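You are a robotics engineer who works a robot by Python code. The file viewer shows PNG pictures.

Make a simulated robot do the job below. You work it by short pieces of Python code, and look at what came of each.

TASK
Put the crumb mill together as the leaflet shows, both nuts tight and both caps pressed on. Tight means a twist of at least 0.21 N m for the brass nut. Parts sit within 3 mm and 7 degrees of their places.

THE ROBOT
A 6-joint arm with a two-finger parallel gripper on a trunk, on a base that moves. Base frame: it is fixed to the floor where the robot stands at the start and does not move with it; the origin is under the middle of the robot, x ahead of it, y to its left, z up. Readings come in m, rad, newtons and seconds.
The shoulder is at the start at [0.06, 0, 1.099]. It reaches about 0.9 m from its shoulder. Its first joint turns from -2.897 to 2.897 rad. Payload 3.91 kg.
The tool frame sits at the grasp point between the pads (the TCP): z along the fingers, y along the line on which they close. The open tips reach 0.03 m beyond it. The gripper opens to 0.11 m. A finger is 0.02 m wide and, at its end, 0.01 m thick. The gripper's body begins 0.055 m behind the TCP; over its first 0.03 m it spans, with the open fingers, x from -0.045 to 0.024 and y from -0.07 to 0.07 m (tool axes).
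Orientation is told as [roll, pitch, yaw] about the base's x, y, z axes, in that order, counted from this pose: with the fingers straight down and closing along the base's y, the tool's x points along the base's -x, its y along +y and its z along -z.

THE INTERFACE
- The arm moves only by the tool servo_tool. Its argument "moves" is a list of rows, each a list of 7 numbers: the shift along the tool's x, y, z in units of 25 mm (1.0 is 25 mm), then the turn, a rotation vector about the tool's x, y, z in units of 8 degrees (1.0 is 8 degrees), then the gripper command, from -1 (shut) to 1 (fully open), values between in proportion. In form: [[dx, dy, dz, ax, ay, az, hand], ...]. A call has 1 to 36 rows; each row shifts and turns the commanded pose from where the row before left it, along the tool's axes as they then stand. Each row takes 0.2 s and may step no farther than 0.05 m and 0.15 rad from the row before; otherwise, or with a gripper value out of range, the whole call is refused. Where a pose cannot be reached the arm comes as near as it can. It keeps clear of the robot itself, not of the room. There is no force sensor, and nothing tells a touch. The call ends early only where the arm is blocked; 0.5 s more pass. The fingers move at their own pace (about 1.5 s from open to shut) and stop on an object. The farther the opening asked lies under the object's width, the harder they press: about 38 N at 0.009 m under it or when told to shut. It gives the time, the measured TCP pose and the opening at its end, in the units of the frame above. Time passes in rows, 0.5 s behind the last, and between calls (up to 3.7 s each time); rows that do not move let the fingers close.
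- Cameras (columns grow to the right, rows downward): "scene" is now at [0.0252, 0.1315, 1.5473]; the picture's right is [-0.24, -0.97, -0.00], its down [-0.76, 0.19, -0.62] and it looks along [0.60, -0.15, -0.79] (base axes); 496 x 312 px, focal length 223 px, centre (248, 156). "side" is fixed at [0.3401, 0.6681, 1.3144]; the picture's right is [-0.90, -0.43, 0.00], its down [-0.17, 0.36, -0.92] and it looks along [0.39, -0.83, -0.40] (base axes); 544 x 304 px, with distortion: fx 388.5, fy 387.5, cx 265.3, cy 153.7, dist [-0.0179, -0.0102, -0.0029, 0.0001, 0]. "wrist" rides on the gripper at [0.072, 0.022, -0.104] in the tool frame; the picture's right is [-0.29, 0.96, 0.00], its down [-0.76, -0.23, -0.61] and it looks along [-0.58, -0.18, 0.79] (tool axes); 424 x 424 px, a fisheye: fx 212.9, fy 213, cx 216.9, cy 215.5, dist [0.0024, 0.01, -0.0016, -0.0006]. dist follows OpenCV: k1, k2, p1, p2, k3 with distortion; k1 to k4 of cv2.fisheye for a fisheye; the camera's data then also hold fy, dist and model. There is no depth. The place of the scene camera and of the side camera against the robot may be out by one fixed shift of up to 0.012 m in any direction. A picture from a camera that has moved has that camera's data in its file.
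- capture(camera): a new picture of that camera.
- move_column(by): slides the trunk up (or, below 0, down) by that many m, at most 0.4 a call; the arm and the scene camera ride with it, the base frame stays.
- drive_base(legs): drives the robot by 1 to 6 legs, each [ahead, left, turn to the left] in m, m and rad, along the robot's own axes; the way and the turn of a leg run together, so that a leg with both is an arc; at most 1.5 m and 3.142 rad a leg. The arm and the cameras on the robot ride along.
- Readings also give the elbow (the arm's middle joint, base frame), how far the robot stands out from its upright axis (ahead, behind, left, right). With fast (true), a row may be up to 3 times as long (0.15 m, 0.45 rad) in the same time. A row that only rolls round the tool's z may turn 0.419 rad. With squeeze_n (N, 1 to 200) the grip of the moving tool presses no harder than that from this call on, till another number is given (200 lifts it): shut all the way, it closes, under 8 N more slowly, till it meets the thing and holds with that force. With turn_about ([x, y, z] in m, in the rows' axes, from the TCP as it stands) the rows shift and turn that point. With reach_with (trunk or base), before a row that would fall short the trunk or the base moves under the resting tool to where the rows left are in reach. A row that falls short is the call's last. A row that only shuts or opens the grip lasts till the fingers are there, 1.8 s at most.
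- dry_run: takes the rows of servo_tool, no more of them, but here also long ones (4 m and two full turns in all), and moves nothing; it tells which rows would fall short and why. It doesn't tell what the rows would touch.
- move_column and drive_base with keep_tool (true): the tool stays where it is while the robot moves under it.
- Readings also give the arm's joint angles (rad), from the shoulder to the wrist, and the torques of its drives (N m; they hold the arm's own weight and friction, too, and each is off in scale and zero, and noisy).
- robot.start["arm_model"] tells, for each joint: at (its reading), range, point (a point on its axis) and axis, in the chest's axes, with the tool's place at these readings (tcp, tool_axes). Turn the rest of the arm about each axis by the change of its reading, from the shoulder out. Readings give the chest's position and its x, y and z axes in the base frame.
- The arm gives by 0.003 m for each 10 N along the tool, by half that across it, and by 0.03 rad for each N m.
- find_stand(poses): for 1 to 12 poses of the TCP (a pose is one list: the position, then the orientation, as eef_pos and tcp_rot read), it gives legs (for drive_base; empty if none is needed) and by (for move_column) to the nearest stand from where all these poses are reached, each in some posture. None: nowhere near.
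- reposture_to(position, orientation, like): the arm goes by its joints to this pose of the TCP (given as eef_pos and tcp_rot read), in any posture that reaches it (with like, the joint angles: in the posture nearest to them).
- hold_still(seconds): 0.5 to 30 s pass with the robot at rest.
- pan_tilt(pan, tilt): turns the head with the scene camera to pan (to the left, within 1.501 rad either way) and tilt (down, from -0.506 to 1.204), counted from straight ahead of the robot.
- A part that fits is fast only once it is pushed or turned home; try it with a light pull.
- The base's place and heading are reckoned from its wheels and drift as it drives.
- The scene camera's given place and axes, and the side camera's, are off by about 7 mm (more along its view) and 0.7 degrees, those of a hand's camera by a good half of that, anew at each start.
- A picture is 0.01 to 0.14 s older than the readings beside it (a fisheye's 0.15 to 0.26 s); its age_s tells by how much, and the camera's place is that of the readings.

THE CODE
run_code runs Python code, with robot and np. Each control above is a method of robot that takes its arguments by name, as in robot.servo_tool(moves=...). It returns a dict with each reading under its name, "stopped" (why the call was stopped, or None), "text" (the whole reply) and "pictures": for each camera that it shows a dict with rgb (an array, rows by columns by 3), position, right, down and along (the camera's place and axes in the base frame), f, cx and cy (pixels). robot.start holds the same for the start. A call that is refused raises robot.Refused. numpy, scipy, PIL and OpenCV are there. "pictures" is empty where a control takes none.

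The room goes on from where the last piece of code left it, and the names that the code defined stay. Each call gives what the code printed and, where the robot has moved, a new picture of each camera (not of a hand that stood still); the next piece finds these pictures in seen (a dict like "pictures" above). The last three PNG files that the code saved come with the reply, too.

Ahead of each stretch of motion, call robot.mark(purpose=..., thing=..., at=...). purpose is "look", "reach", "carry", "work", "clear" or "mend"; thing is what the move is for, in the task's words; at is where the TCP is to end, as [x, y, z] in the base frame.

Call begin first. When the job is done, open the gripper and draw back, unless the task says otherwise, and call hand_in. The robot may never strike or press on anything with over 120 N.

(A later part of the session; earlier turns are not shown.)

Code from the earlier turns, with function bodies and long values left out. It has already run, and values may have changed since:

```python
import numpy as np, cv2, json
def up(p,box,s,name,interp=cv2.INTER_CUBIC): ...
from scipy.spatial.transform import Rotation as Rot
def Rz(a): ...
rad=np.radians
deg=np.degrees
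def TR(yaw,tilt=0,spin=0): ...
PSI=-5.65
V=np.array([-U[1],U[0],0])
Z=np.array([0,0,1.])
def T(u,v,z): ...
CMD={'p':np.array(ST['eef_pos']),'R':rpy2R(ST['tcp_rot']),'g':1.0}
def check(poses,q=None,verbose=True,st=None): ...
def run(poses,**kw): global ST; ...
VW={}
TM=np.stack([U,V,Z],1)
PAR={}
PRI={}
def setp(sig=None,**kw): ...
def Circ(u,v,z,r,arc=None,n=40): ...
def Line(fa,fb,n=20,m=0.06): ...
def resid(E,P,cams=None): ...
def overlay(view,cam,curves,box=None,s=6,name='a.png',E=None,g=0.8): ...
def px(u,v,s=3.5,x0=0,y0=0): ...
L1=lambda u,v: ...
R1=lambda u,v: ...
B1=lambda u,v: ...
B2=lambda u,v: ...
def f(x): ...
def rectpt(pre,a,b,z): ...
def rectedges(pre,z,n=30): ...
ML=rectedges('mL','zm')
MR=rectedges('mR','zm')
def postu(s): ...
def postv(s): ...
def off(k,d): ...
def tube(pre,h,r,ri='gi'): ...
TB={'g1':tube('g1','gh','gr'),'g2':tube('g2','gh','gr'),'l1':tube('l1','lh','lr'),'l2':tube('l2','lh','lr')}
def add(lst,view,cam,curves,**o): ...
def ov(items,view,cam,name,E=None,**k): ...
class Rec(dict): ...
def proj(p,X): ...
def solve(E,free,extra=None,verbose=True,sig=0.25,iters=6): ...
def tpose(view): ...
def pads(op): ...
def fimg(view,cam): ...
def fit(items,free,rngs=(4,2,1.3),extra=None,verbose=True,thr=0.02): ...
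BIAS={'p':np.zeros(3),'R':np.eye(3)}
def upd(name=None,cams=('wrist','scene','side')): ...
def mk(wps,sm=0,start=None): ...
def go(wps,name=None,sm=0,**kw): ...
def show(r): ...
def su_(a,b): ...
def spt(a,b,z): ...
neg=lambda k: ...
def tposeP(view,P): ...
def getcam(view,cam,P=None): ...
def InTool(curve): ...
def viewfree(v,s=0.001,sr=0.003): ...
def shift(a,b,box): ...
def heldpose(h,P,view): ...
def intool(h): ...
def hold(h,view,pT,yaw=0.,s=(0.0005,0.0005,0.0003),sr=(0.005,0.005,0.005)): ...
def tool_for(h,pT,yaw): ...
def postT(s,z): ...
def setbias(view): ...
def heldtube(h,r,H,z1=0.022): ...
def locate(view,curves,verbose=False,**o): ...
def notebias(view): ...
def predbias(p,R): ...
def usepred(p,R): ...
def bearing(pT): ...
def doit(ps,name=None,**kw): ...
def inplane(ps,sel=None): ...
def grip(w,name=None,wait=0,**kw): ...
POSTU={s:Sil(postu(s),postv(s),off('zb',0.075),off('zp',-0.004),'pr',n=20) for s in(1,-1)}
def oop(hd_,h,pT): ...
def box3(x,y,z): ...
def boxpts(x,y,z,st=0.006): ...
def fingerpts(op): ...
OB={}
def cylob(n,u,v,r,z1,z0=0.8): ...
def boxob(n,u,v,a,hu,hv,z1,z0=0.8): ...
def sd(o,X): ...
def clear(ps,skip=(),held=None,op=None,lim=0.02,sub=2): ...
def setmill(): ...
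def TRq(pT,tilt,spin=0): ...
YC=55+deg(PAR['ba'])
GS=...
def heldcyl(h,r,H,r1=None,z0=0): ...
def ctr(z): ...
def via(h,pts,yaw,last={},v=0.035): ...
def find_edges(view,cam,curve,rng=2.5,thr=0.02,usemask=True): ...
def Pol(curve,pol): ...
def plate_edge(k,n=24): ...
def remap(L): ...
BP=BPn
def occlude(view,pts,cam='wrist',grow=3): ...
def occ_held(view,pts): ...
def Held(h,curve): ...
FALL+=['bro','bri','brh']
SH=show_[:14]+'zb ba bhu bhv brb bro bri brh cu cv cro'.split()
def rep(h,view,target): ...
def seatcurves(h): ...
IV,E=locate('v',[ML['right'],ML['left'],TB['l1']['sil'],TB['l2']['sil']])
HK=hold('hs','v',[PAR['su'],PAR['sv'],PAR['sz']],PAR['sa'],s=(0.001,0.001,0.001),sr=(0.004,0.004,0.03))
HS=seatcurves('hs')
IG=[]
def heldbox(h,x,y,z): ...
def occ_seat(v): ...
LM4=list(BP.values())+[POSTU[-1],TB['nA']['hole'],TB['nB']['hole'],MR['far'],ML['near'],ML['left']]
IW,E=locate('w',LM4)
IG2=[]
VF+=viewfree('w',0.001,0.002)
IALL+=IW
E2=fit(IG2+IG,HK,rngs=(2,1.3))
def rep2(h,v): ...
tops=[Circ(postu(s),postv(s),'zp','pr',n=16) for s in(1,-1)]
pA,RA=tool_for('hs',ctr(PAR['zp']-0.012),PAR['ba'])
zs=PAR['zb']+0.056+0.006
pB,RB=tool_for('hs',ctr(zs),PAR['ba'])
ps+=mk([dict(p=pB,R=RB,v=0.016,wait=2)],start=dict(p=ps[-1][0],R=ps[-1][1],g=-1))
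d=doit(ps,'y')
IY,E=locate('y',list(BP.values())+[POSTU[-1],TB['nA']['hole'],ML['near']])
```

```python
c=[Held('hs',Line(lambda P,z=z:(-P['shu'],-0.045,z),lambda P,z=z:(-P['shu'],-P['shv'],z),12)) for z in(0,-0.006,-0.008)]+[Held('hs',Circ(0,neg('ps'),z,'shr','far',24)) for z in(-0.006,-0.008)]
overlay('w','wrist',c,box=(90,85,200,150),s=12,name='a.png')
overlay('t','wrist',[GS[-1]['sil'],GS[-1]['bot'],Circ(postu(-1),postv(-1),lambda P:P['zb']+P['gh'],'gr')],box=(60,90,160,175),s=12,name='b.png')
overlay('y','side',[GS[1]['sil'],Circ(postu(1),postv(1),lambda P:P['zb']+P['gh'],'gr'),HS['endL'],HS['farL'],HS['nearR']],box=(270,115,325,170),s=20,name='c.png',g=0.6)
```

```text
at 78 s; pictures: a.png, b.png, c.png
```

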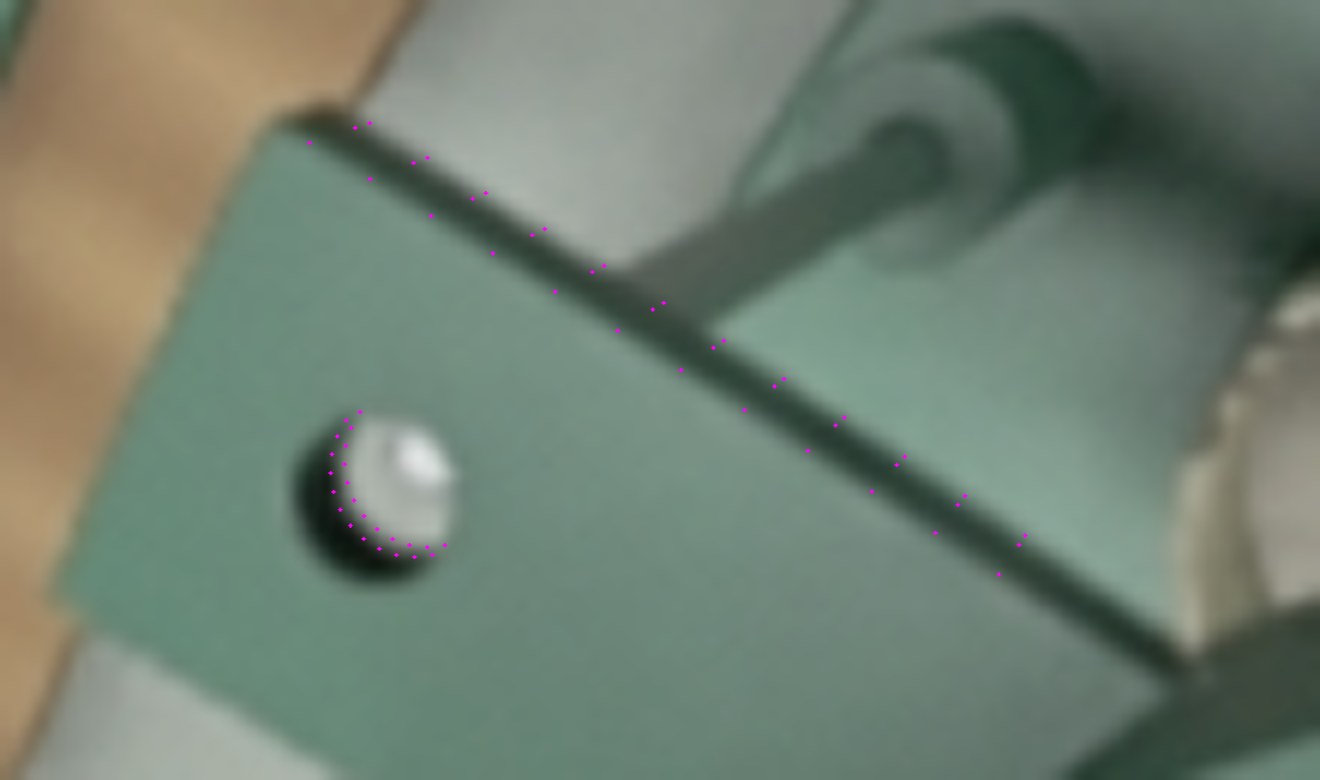

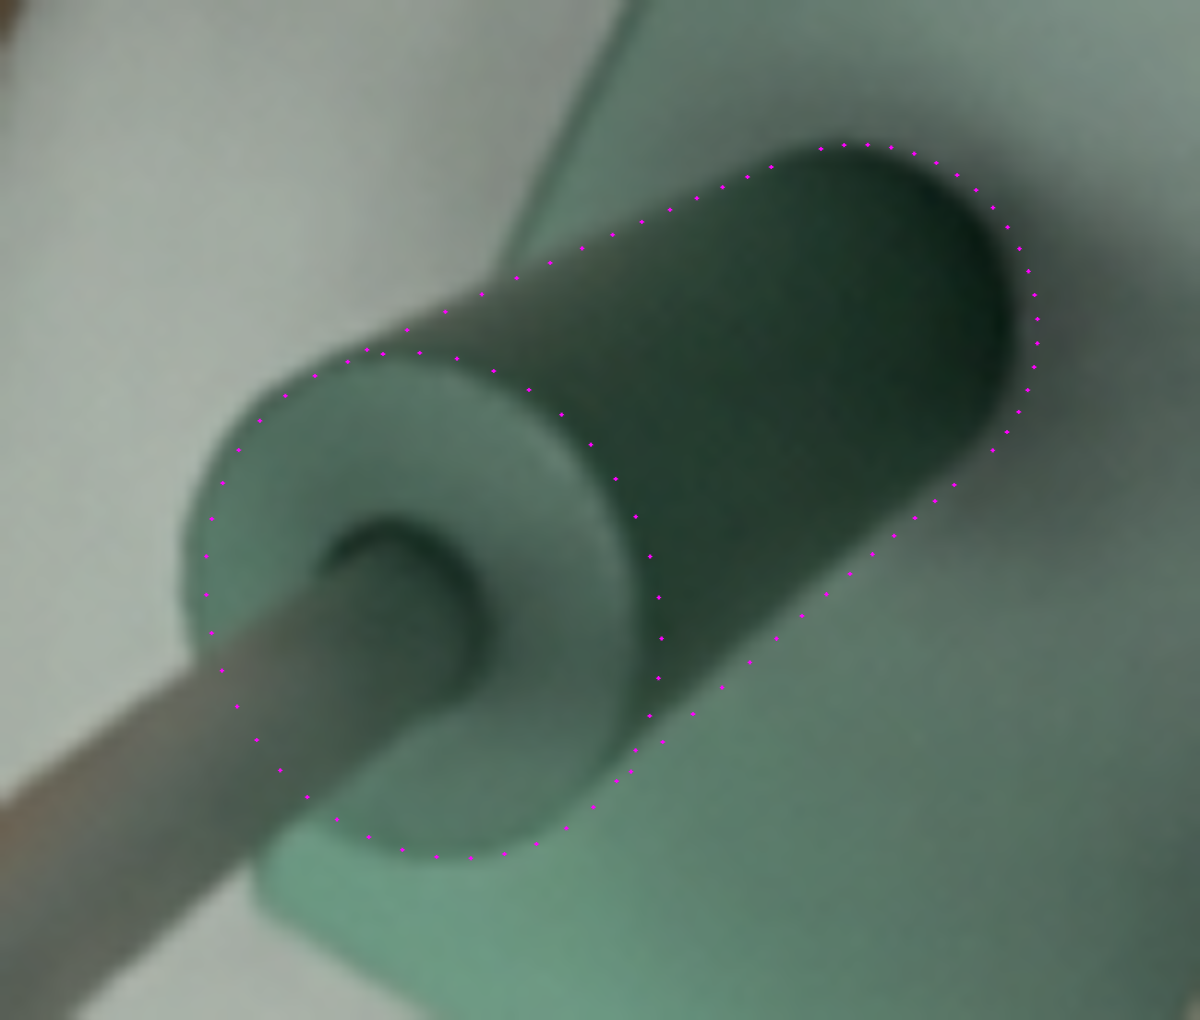

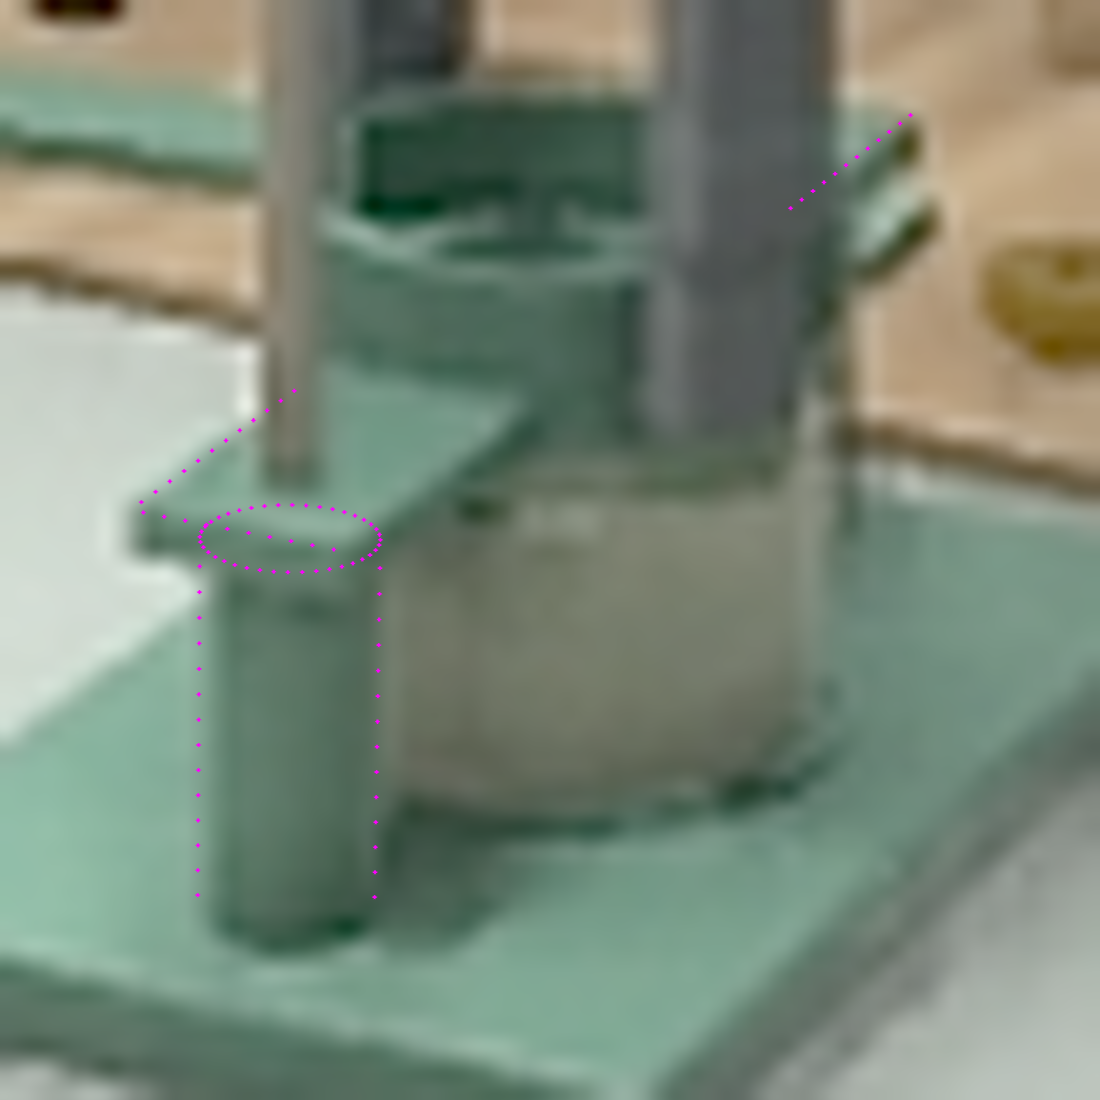

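```python
robot.mark(purpose='clear',thing='green seat on the spacers',at=list(CMD['p']+0.06*Z))
d=grip(0.096,'z',wait=1)
IZ,E=locate('z',list(BP.values())+[POSTU[-1],TB['nA']['hole'],ML['near']]);setbias('z')
# the seat as a standing thing
def Obj(pre,curve):
    def f(P,c):
        R=Rot.from_rotvec([P[pre+'rx'],P[pre+'ry'],0]).as_matrix()@Rz(P[pre+'a']);p=np.array([P[pre+'u'],P[pre+'v'],P[pre+'z']])
        c2=dict(c);c2['T']=R.T@(c['T']-p);X,t=curve(P,c2);return p+X@R.T,t@R.T
    f.pol=getattr(curve,'pol',0);return f
def newobj(pre,p,a=0.,tilt=0.01):
    setp(**{pre+'u':p[0],pre+'v':p[1],pre+'z':p[2],pre+'a':a});setp(tilt,**{pre+'rx':0.,pre+'ry':0.})
    return [pre+k for k in('u','v','z','a','rx','ry')]
_H=Held;Held=Obj;SM=seatcurves('S.');Held=_H
SK=newobj('S.',ctr(zs+0.001),PAR['ba'])
IG=[];add(IG,'z','wrist',[SM[k] for k in('roL','roR','riL','riR','bo','bi','farR','endR','nearR')])
E=fit(IG,SK,rngs=(3,2,1.3));print('vs plate',(np.array([PAR['S.u'],PAR['S.v'],PAR['S.z']])-ctr(PAR['zb']))*1000)
ov(IG,'z','wrist','a.png',E)
setp(fu=0.0233,fv=0.3915,fr=0.033,ft=0.002,fhr=0.008,fh=0.012,fhi=0.0047)
SV=dict(far=Circ('fu','fv',off('zm','ft'),'fr','far',60),all=Circ('fu','fv',off('zm','ft'),'fr',n=60),bot=Circ('fu','fv','zm','fr','near',60),hub=Circ('fu','fv',off('zm','fh'),'fhr'),hole=Circ('fu','fv',off('zm','fh'),'fhi',n=24),hb=Circ('fu','fv',off('zm','ft'),'fhr','near'))
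overlay('u','wrist',SV.values(),name='b.png');overlay('v','wrist',SV.values(),name='c.png')
```

```text
t 78.5 open 0.0965 stopped None q [0.103, 0.749, 0.0, 1.499, -0.002, 0.892, -1.098] tau [2.28, -16.75, 0.4, -5.39, -0.25, -0.17, 0.17]
 err(T) mm [ 0.5 -1.7 -0.7] rot deg [-0.31  0.02  0.21] T [ 0.0138 -0.0074  0.9462]
z.du=0.26(0.17)  z.dv=-0.40(0.08)  z.dz=0.60(0.17)  z.ru=-2.07(0.62)  z.rv=-2.13(1.23)  z.rz=-1.01(0.70)
 res px: {'z:wr': (110, 0.22)}
 bias z [ 0.08 -2.22  0.68] [-0.44 -0.04 -0.01]
S.u=14.42(0.06)  S.v=-6.50(0.04)  S.z=924.98(0.10)  S.a=29.95(1.21)  S.rx=-3.52(1.76)  S.ry=2.36(2.92)
 res px: {'z:wr': (172, 0.16)}
vs plate [-0.1611  0.5804 64.7392]
at 79 s; pictures: scene, wrist, side, a.png, b.png, c.png
```

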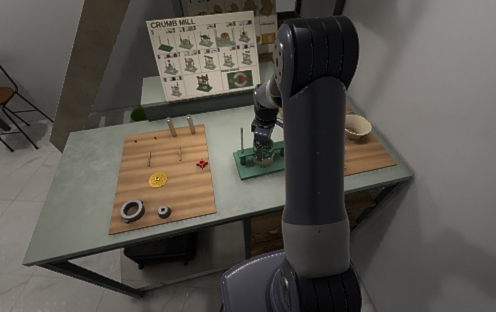

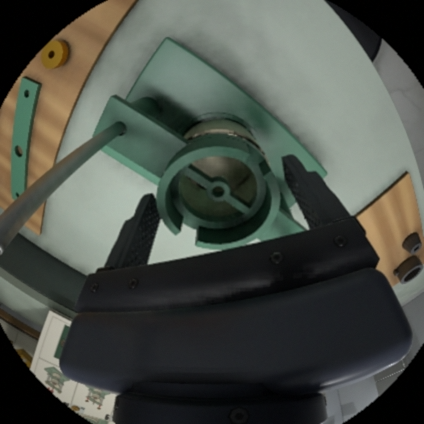

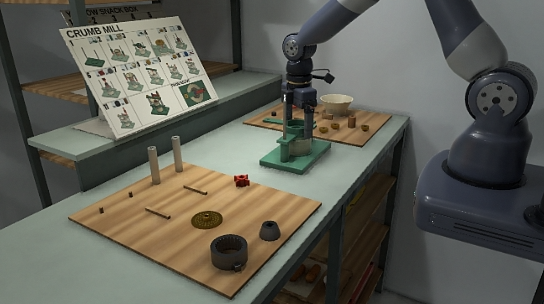

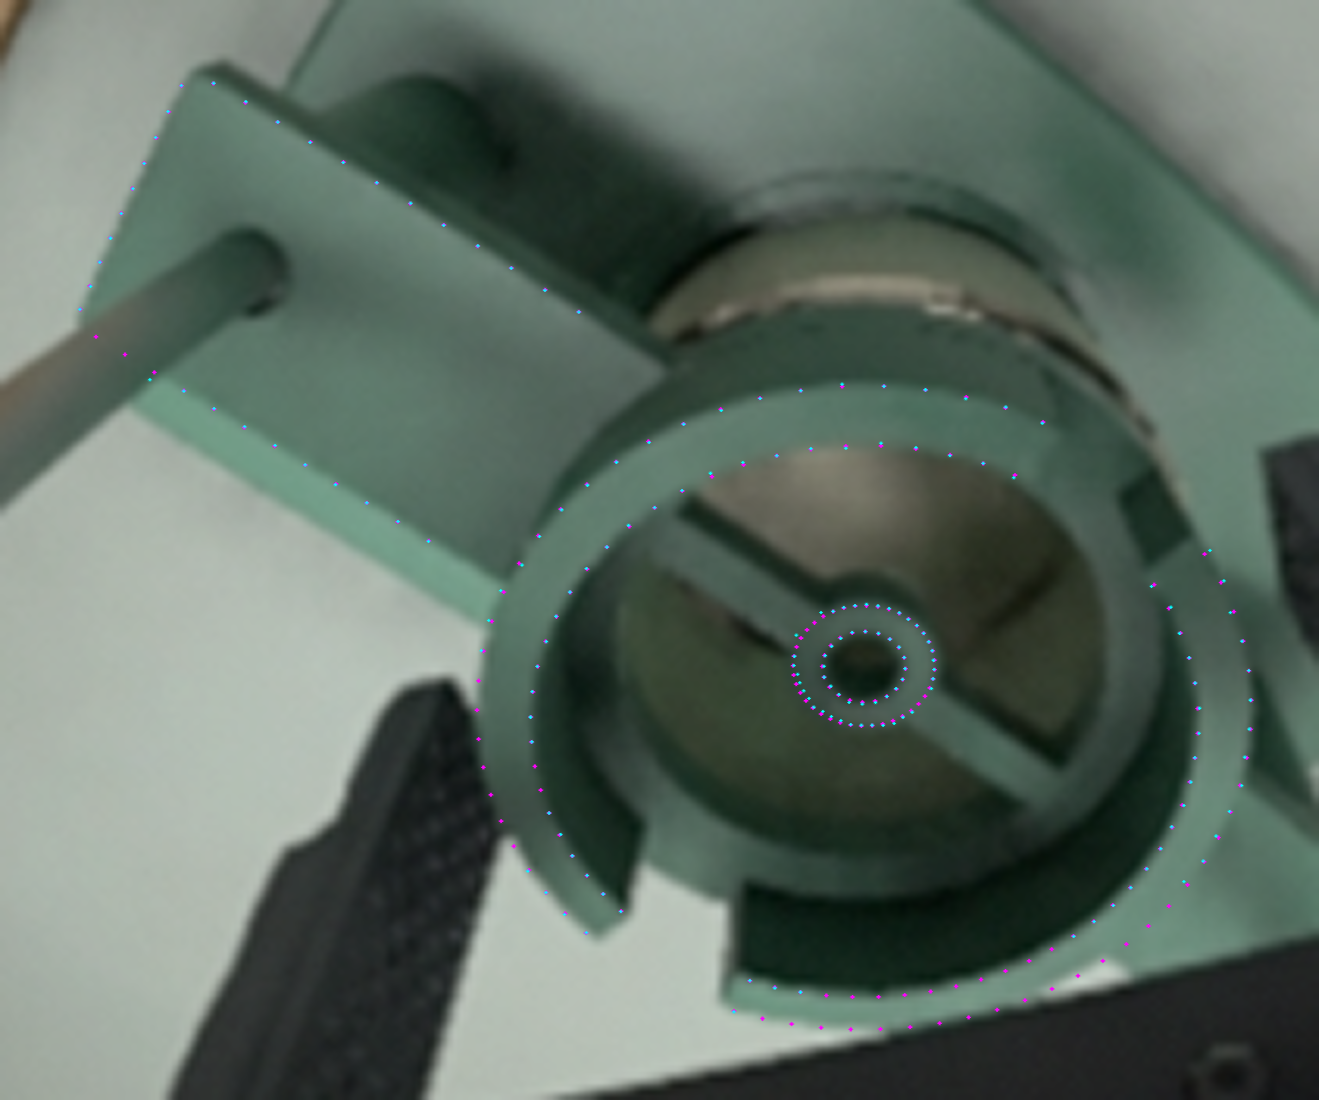

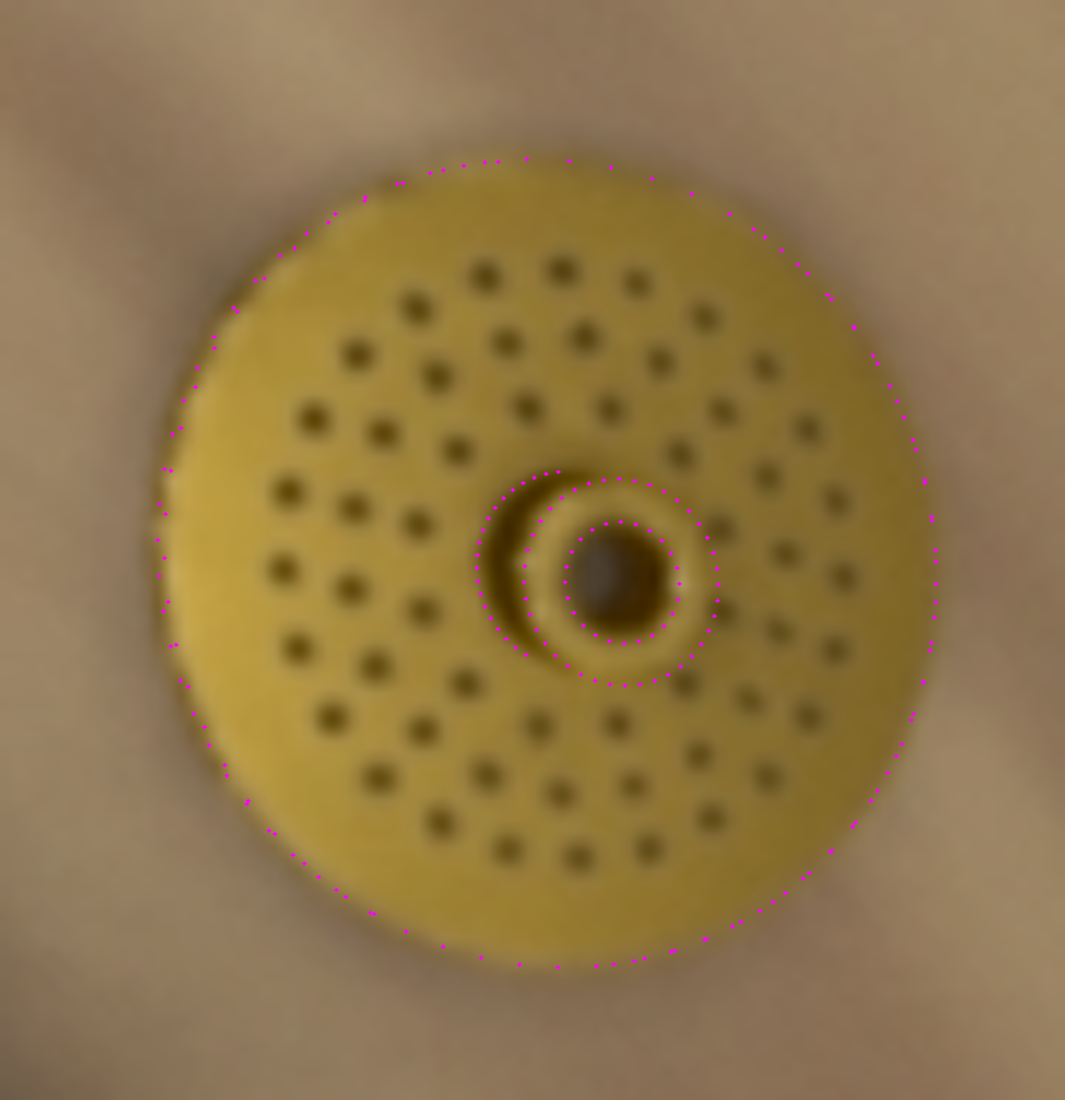

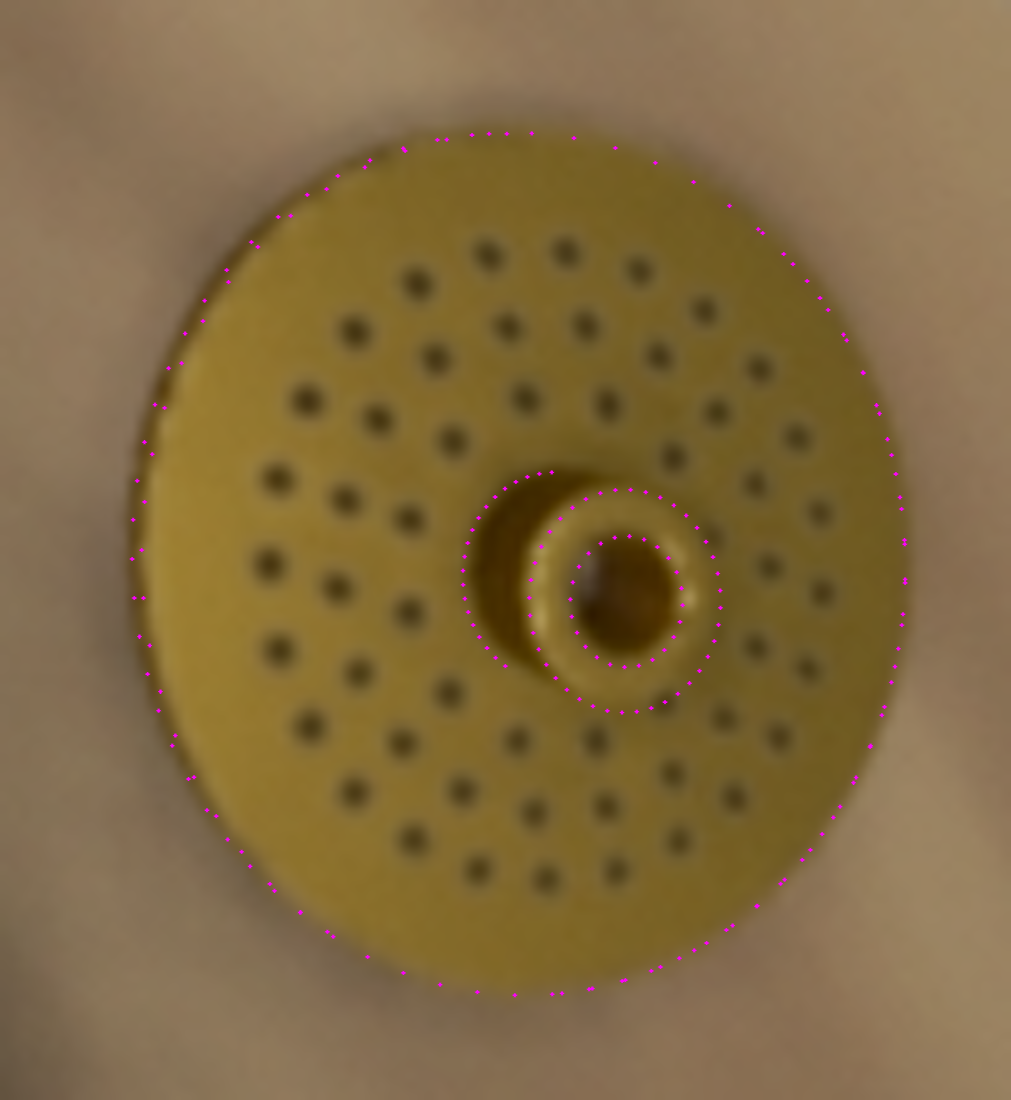

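```python
IF=[]
for v in('u','v'): add(IF,v,'wrist',[SV['far'],SV['hole'],Pol(SV['hb'],1),Pol(SV['bot'],1)])
FK='fu fv fr ft fhr fh fhi'.split();PRI['ft']=(0.002,0.0005)
E=fit(IF+IV,FK+viewfree('v',0.001,0.002),rngs=(2,1.3))
notebias('z')
cylob('seat',PAR['S.u'],PAR['S.v'],0.04,PAR['S.z']+0.018);boxob('seatarm',PAR['S.u'],PAR['S.v'],PAR['ba'],0.016,0.096,PAR['S.z'])
cylob('sieve',PAR['fu'],PAR['fv'],0.033,PAR['zm']+0.002);cylob('sievehub',PAR['fu'],PAR['fv'],0.008,PAR['zm']+0.012)
Rf=TR(PSI+YC);pf=T(PAR['fu'],PAR['fv'],PAR['zm']+0.03+0.018)
BIAS.update(p=TM@np.array([0.0002,-0.0016,-0.0003]),R=Rot.from_rotvec(TM@rad([-0.28,0.08,-0.08])).as_matrix())
ps=mk([dict(p=CMD['p']+BIAS['p']+0.04*Z,w=0.096,v=0.025,ease=False),dict(p=T(-0.01,-0.005,1.01),w=0.04,ease=False),dict(p=T(-0.075,0.02,1.02),ease=False),dict(p=T(-0.07,0.15,1.0),ease=False),dict(p=pf+0.04*Z-0.02*V,R=Rf,ease=False),dict(p=pf,v=0.02,wait=2)],sm=1)
check(ps);clear(ps,lim=0.025)
```

```text
fu=23.29(0.10)  fv=391.17(0.13)  fr=33.73(0.14)  ft=1.86(0.39)  fhr=7.82(0.08)  fh=11.06(0.33)  fhi=4.79(0.06)  v.du=0.33(0.13)  v.dv=-0.46(0.08)  v.dz=-0.30(0.13)  v.ru=3.57(0.78)  v.rv=0.24(1.43)  v.rz=-0.84(0.56)
 res px: {'u:wr': (98, 0.21), 'v:wr': (148, 0.19)}
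rows 21 worst ik err 0.0000 q end [-0.63  1.1   0.    0.98  0.    1.06 -0.36] min [-0.63  0.43  0.    0.98  0.    0.92 -1.1 ] max [ 0.11  1.1   0.    1.77  0.01  1.09 -0.36] max dq 0.12
 clear mm: {'fing-seat': (6.3, 1), 'fing-sievehub': (13.4, 19), 'fing-sieve': (15.9, 19), 'fing-seatarm': (16.9, 0), 'fing-table': (19.2, 19), 'fing-cup': (19.4, 0), 'body-postL': (20.1, 0)}
at 79 s; pictures: none, as the robot has not moved
```

```python
robot.mark(purpose='reach',thing='brass sieve',at=list(pf-0.015*Z))
d=doit(ps,'aa')
IA,E=locate('aa',[SV['far'],SV['hole'],Pol(SV['hb'],1),Pol(SV['bot'],1),ML['right'],ML['near'],ML['left']])
E=fit(IF+IV+IA,FK+viewfree('v',0.001,0.002)+viewfree('aa',0.001,0.002),rngs=(2,1.3));setbias('aa');notebias('aa')
p,R=tposeP('aa',PAR);print('sieve in tool',R.T@(np.array([PAR['fu'],PAR['fv'],PAR['zm']])-p))
ov(IA,'aa','wrist','a.png',E,box=(0,0,424,300),s=3.5)
```

```text
t 83.0 open 0.0398 stopped None q [-0.635, 1.096, 0.0, 0.986, 0.0, 1.058, -0.36] tau [2.04, -22.82, 0.03, -5.96, -0.31, -0.25, 0.22]
 err(T) mm [-1.8 -0.3 -1.2] rot deg [-0.3  -0.02  0.27] T [0.0213 0.3925 0.8955]
aa.du=-0.09(0.11)  aa.dv=0.04(0.10)  aa.dz=-0.53(0.11)  aa.ru=0.20(1.08)  aa.rv=-4.56(1.24)  aa.rz=-3.81(1.03)
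 res px: {'aa:wr': (111, 0.34)}
fu=23.47(0.09)  fv=391.01(0.12)  fr=33.45(0.11)  ft=2.41(0.34)  fhr=7.85(0.06)  fh=11.70(0.28)  fhi=4.78(0.05)  v.du=0.33(0.12)  v.dv=-0.38(0.08)  v.dz=-0.32(0.13)  v.ru=3.32(0.78)  v.rv=-0.11(1.42)  v.rz=-1.36(0.55)  aa.du=0.27(0.19)  aa.dv=0.03(0.13)  aa.dz=-0.39(0.14)  aa.ru=-0.64(1.12)  aa.rv=-3.47(1.31)  aa.rz=-3.14(1.14)
 res px: {'u:wr': (98, 0.25), 'v:wr': (149, 0.2), 'aa:wr': (111, 0.22)}
 bias aa [-1.61 -1.35 -1.09] [-0.27 -0.16  0.09]
sieve in tool [-0.0006 -0.0017  0.0472]
at 83 s; pictures: scene, wrist, side, a.png
```

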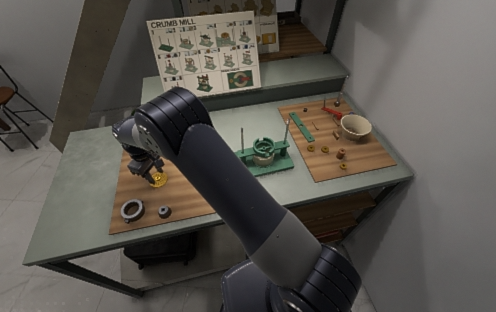

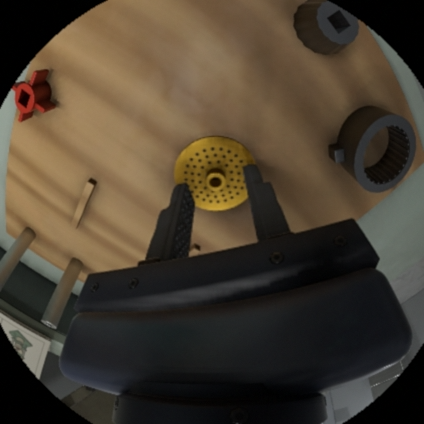

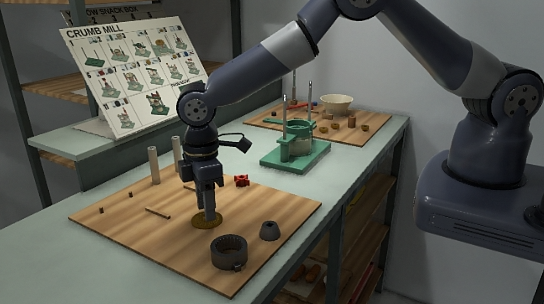

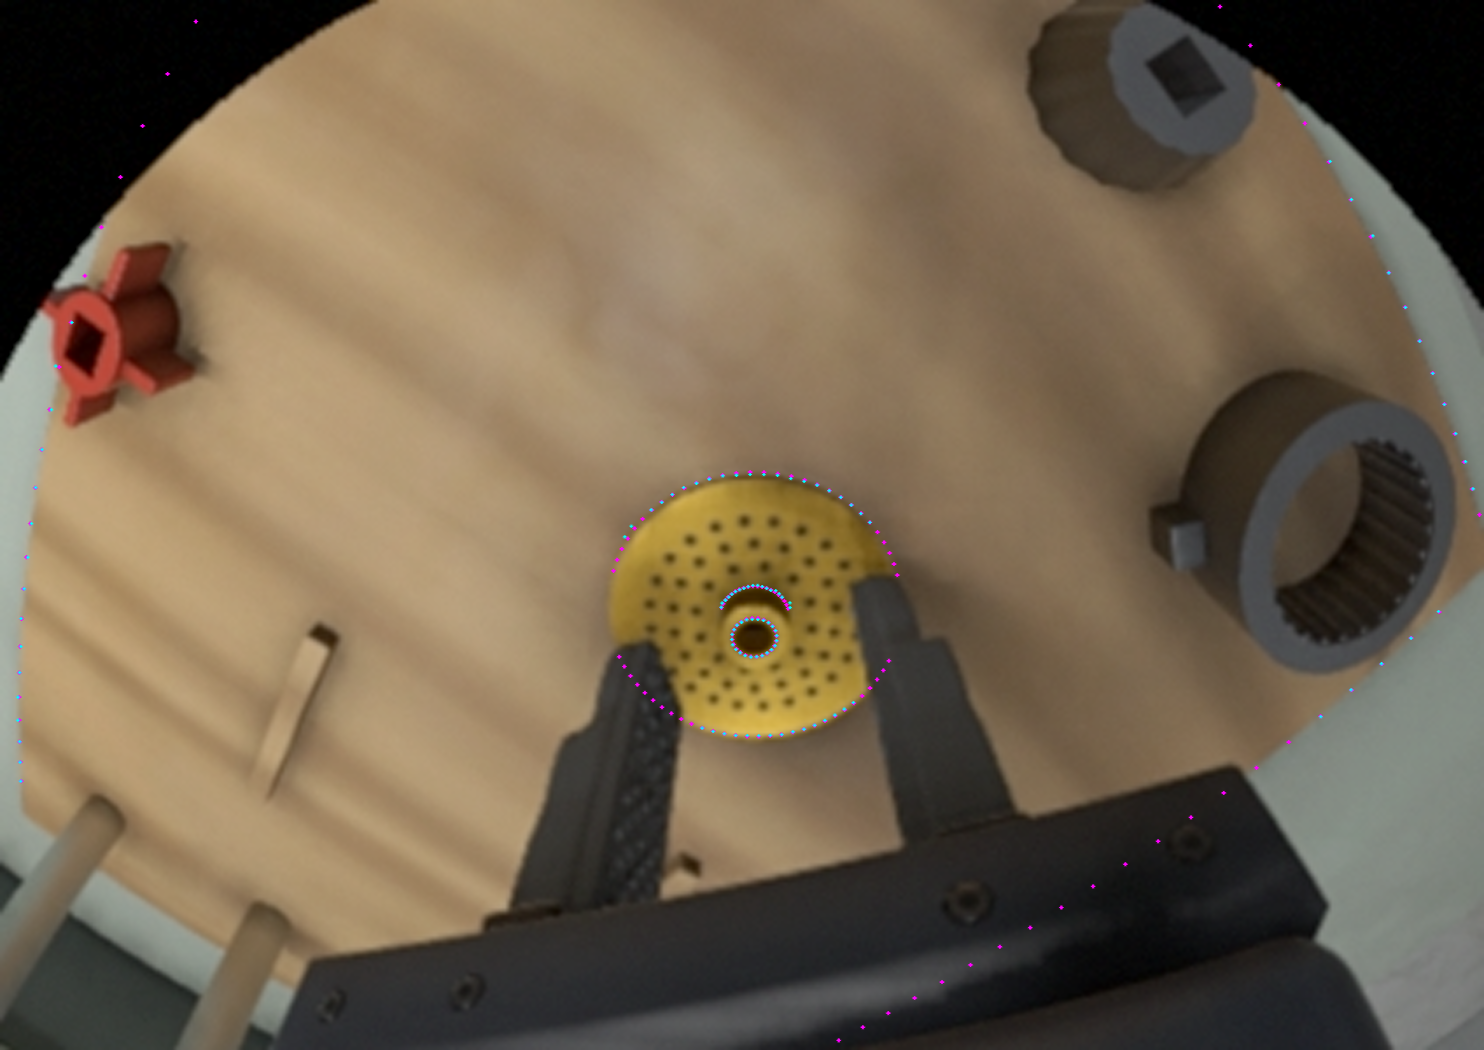

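```python
ps=mk([dict(p=T(PAR['fu'],PAR['fv'],PAR['zm']+0.0343),R=Rf,n=2)])
run(ps);d=grip(0,'ab',wait=1)
IB,E=locate('ab',[ML['right'],ML['near'],ML['left'],TB['l1']['sil'],TB['l2']['sil']]);setbias('ab')
HK=hold('hf','ab',[PAR['fu'],PAR['fv'],PAR['zm']],rad(YC),s=(0.001,0.001,0.0005),sr=(0.004,0.004,0.001))
HF=dict(far=Held('hf',Circ(0,0,'ft','fr','far',60)),bot=Held('hf',Pol(Circ(0,0,0,'fr','near',60),1)),hole=Held('hf',Circ(0,0,'fh','fhi',n=24)))
IG=[];add(IG,'ab','wrist',[HF['far'],HF['bot']]);add(IG,'ab','wrist',[HF['hole']],mask=False)
E=fit(IG,HK,rngs=(3,2,1.3));print(intool('hf')[0])
ov(IG,'ab','wrist','a.png',E)
```

```text
t 84.5 open 0.0398 stopped None q [-0.632, 1.121, 0.0, 0.979, -0.002, 1.04, -0.354] tau [2.1, -22.38, 0.28, -6.08, -0.28, -0.08, 0.17]
 err(T) mm [-1.9 -2.8  0.6] rot deg [-0.35 -0.31 -0.07] T [0.0232 0.3896 0.8844]
t 85.5 open 0.0142 stopped None q [-0.63, 1.124, 0.0, 0.972, 0.007, 1.051, -0.36] tau [1.64, -22.38, 0.13, -6.39, -0.31, -0.14, 0.21]
 err(T) mm [-2.  -2.8  0.5] rot deg [-0.17  0.28 -0.07] T [0.0231 0.3896 0.8843]
ab.du=0.11(0.30)  ab.dv=-0.36(0.26)  ab.dz=0.11(0.16)  ab.ru=-0.63(1.21)  ab.rv=-1.20(1.69)  ab.rz=-1.17(1.00)
 res px: {'ab:wr': (56, 0.09)}
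 bias ab [-1.02 -2.38  0.05] [-0.3   0.25 -0.13]
held hf origin in tool [-0.0007  0.0009  0.0355]
hf.x=0.51(0.15)  hf.y=-1.13(0.10)  hf.z=0.16(0.29)  hf.rx=0.99(3.92)  hf.ry=2.43(3.50)  hf.rz=0.00(1.00)
 res px: {'ab:wr': (49, 0.23)}
[-0.0012 -0.0003  0.0353]
at 86 s; pictures: scene, wrist, side, a.png
```

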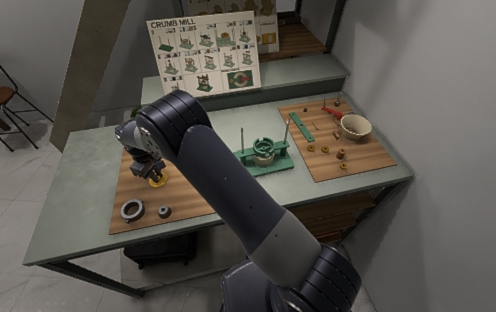

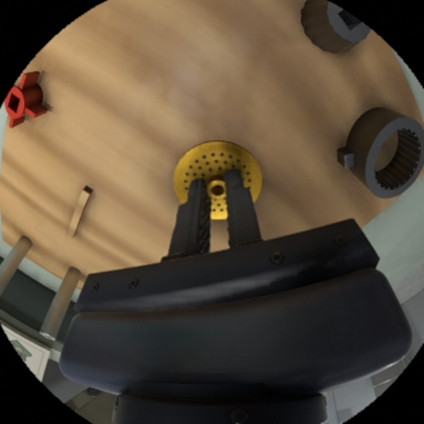

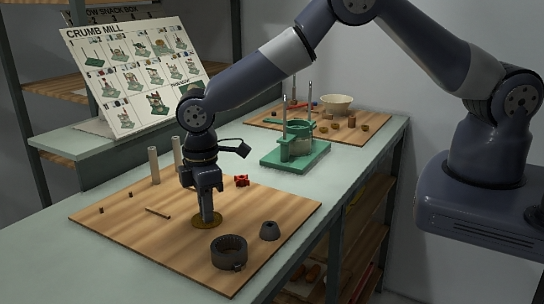

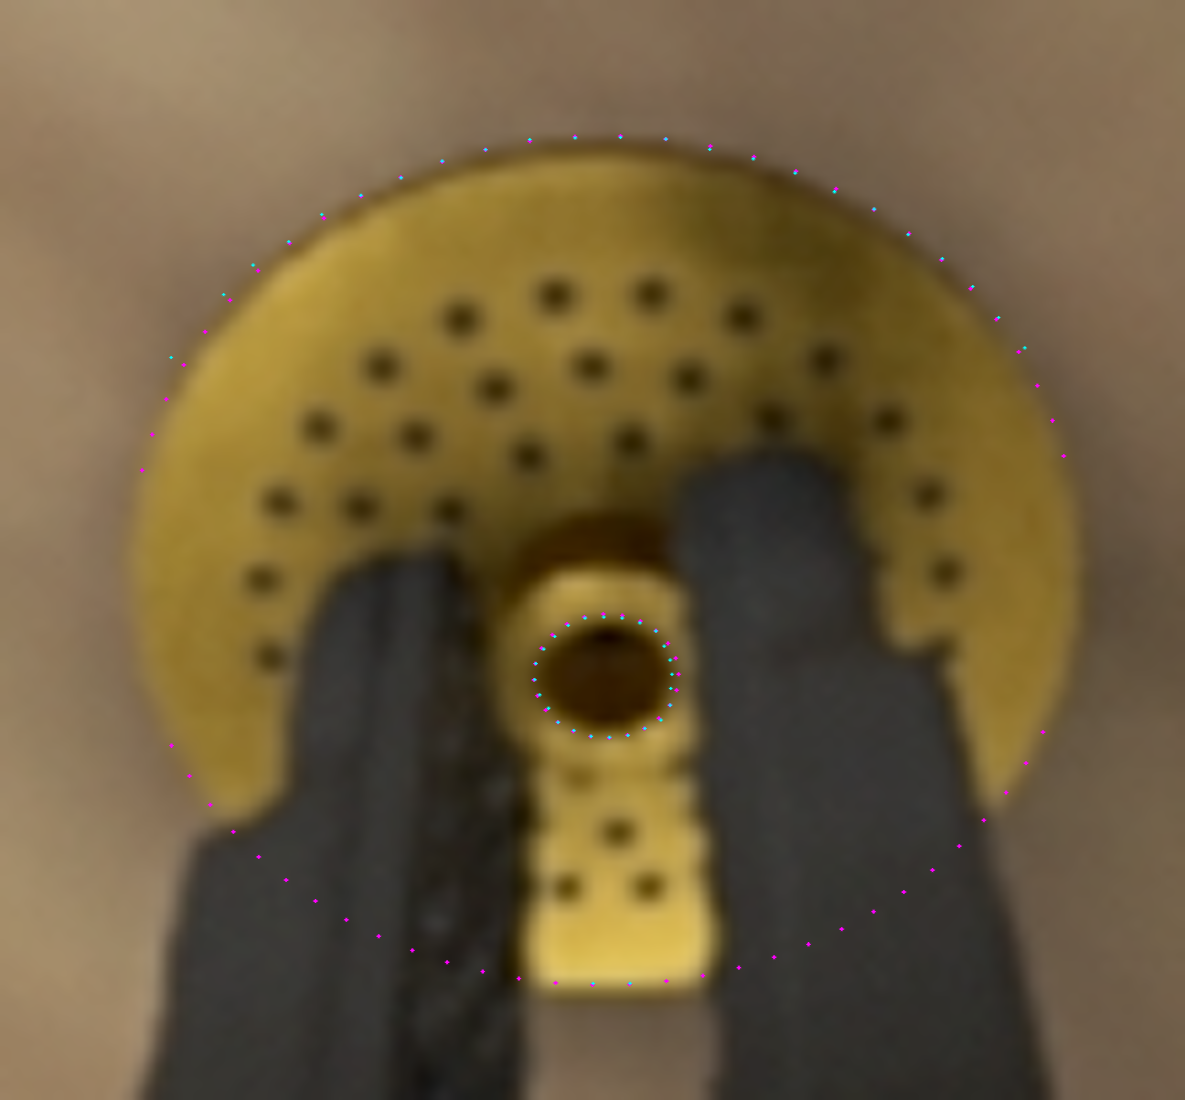

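```python
OB.pop('sieve');OB.pop('sievehub');notebias('ab')
def sctr(dz): return np.array([PAR['S.u'],PAR['S.v'],PAR['S.z']+dz])
ps=mk([dict(p=CMD['p']+BIAS['p']+0.025*Z,v=0.02)]);st=dict(p=ps[-1][0],R=ps[-1][1],g=-1)
BIAS.update(p=TM@np.array([0.0007,-0.0028,0.0008]),R=Rot.from_rotvec(TM@rad([-0.22,0.0,-0.08])).as_matrix())
ps+=mk(via('hf',[[-0.02,0.30,0.93],[-0.078,0.15,0.965],[-0.075,0.03,0.97],[-0.035,-0.007,0.968],sctr(0.036),sctr(0.021)],YC,last=dict(n=2)),sm=1,start=st)
check(ps);clear(ps,held=heldcyl('hf',0.0335,0.002),op=0.016)
robot.mark(purpose='carry',thing='brass sieve into the seat',at=list(tool_for('hf',sctr(0),rad(YC))[0]))
d=doit(ps,'ac')
occ_held('ac',heldcyl('hf',0.0335,0.002))
LM5=list(BP.values())+[POSTU[-1],TB['nA']['hole'],ML['near']]+[SM[k] for k in('roL','roR','farR','endR','nearR')]
IA,E=locate('ac',LM5);setbias('ac');rep('hf','ac',sctr(0))
overlay('ac','wrist',LM5+list(HF.values()),box=(0,0,424,300),s=3.5,name='a.png',E=E)
overlay('ac','wrist',LM5+list(HF.values()),box=(150,110,290,240),s=9,name='b.png',E=E)
```

```text
rows 23 worst ik err 0.0000 q end [ 0.1   0.68  0.    1.48  0.01  0.98 -1.09] min [-0.63  0.45  0.    0.97  0.01  0.91 -1.1 ] max [ 0.11  1.1   0.    1.79  0.01  1.09 -0.36] max dq 0.11
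 clear mm: {'held-seat': (2.9, 21), 'fing-seat': (8.2, 21), 'held-table': (8.3, 0), 'fing-table': (13.7, 0), 'body-postL': (18.0, 12)}
t 90.2 open 0.0142 stopped None q [0.103, 0.689, 0.0, 1.475, 0.0, 0.986, -1.089] tau [1.51, -16.84, 0.22, -6.33, -0.35, -0.25, 0.23]
 err(T) mm [-1.1 -2.4  1.3] rot deg [-0.15  0.21 -0.02] T [ 0.0119 -0.007   0.9818]
ac.du=-0.53(0.08)  ac.dv=-0.52(0.05)  ac.dz=1.21(0.11)  ac.ru=-1.27(0.47)  ac.rv=-2.16(0.75)  ac.rz=-3.20(0.51)
 res px: {'ac:wr': (215, 0.19)}
 bias ac [-0.03 -2.75  3.01] [-0.26  0.18 -0.07]
hf - place mm [-0.84  0.03 23.21] axis [0.0032 0.0006 1.    ] yaw 56.47
at 90 s; pictures: scene, wrist, side, a.png, b.png
```

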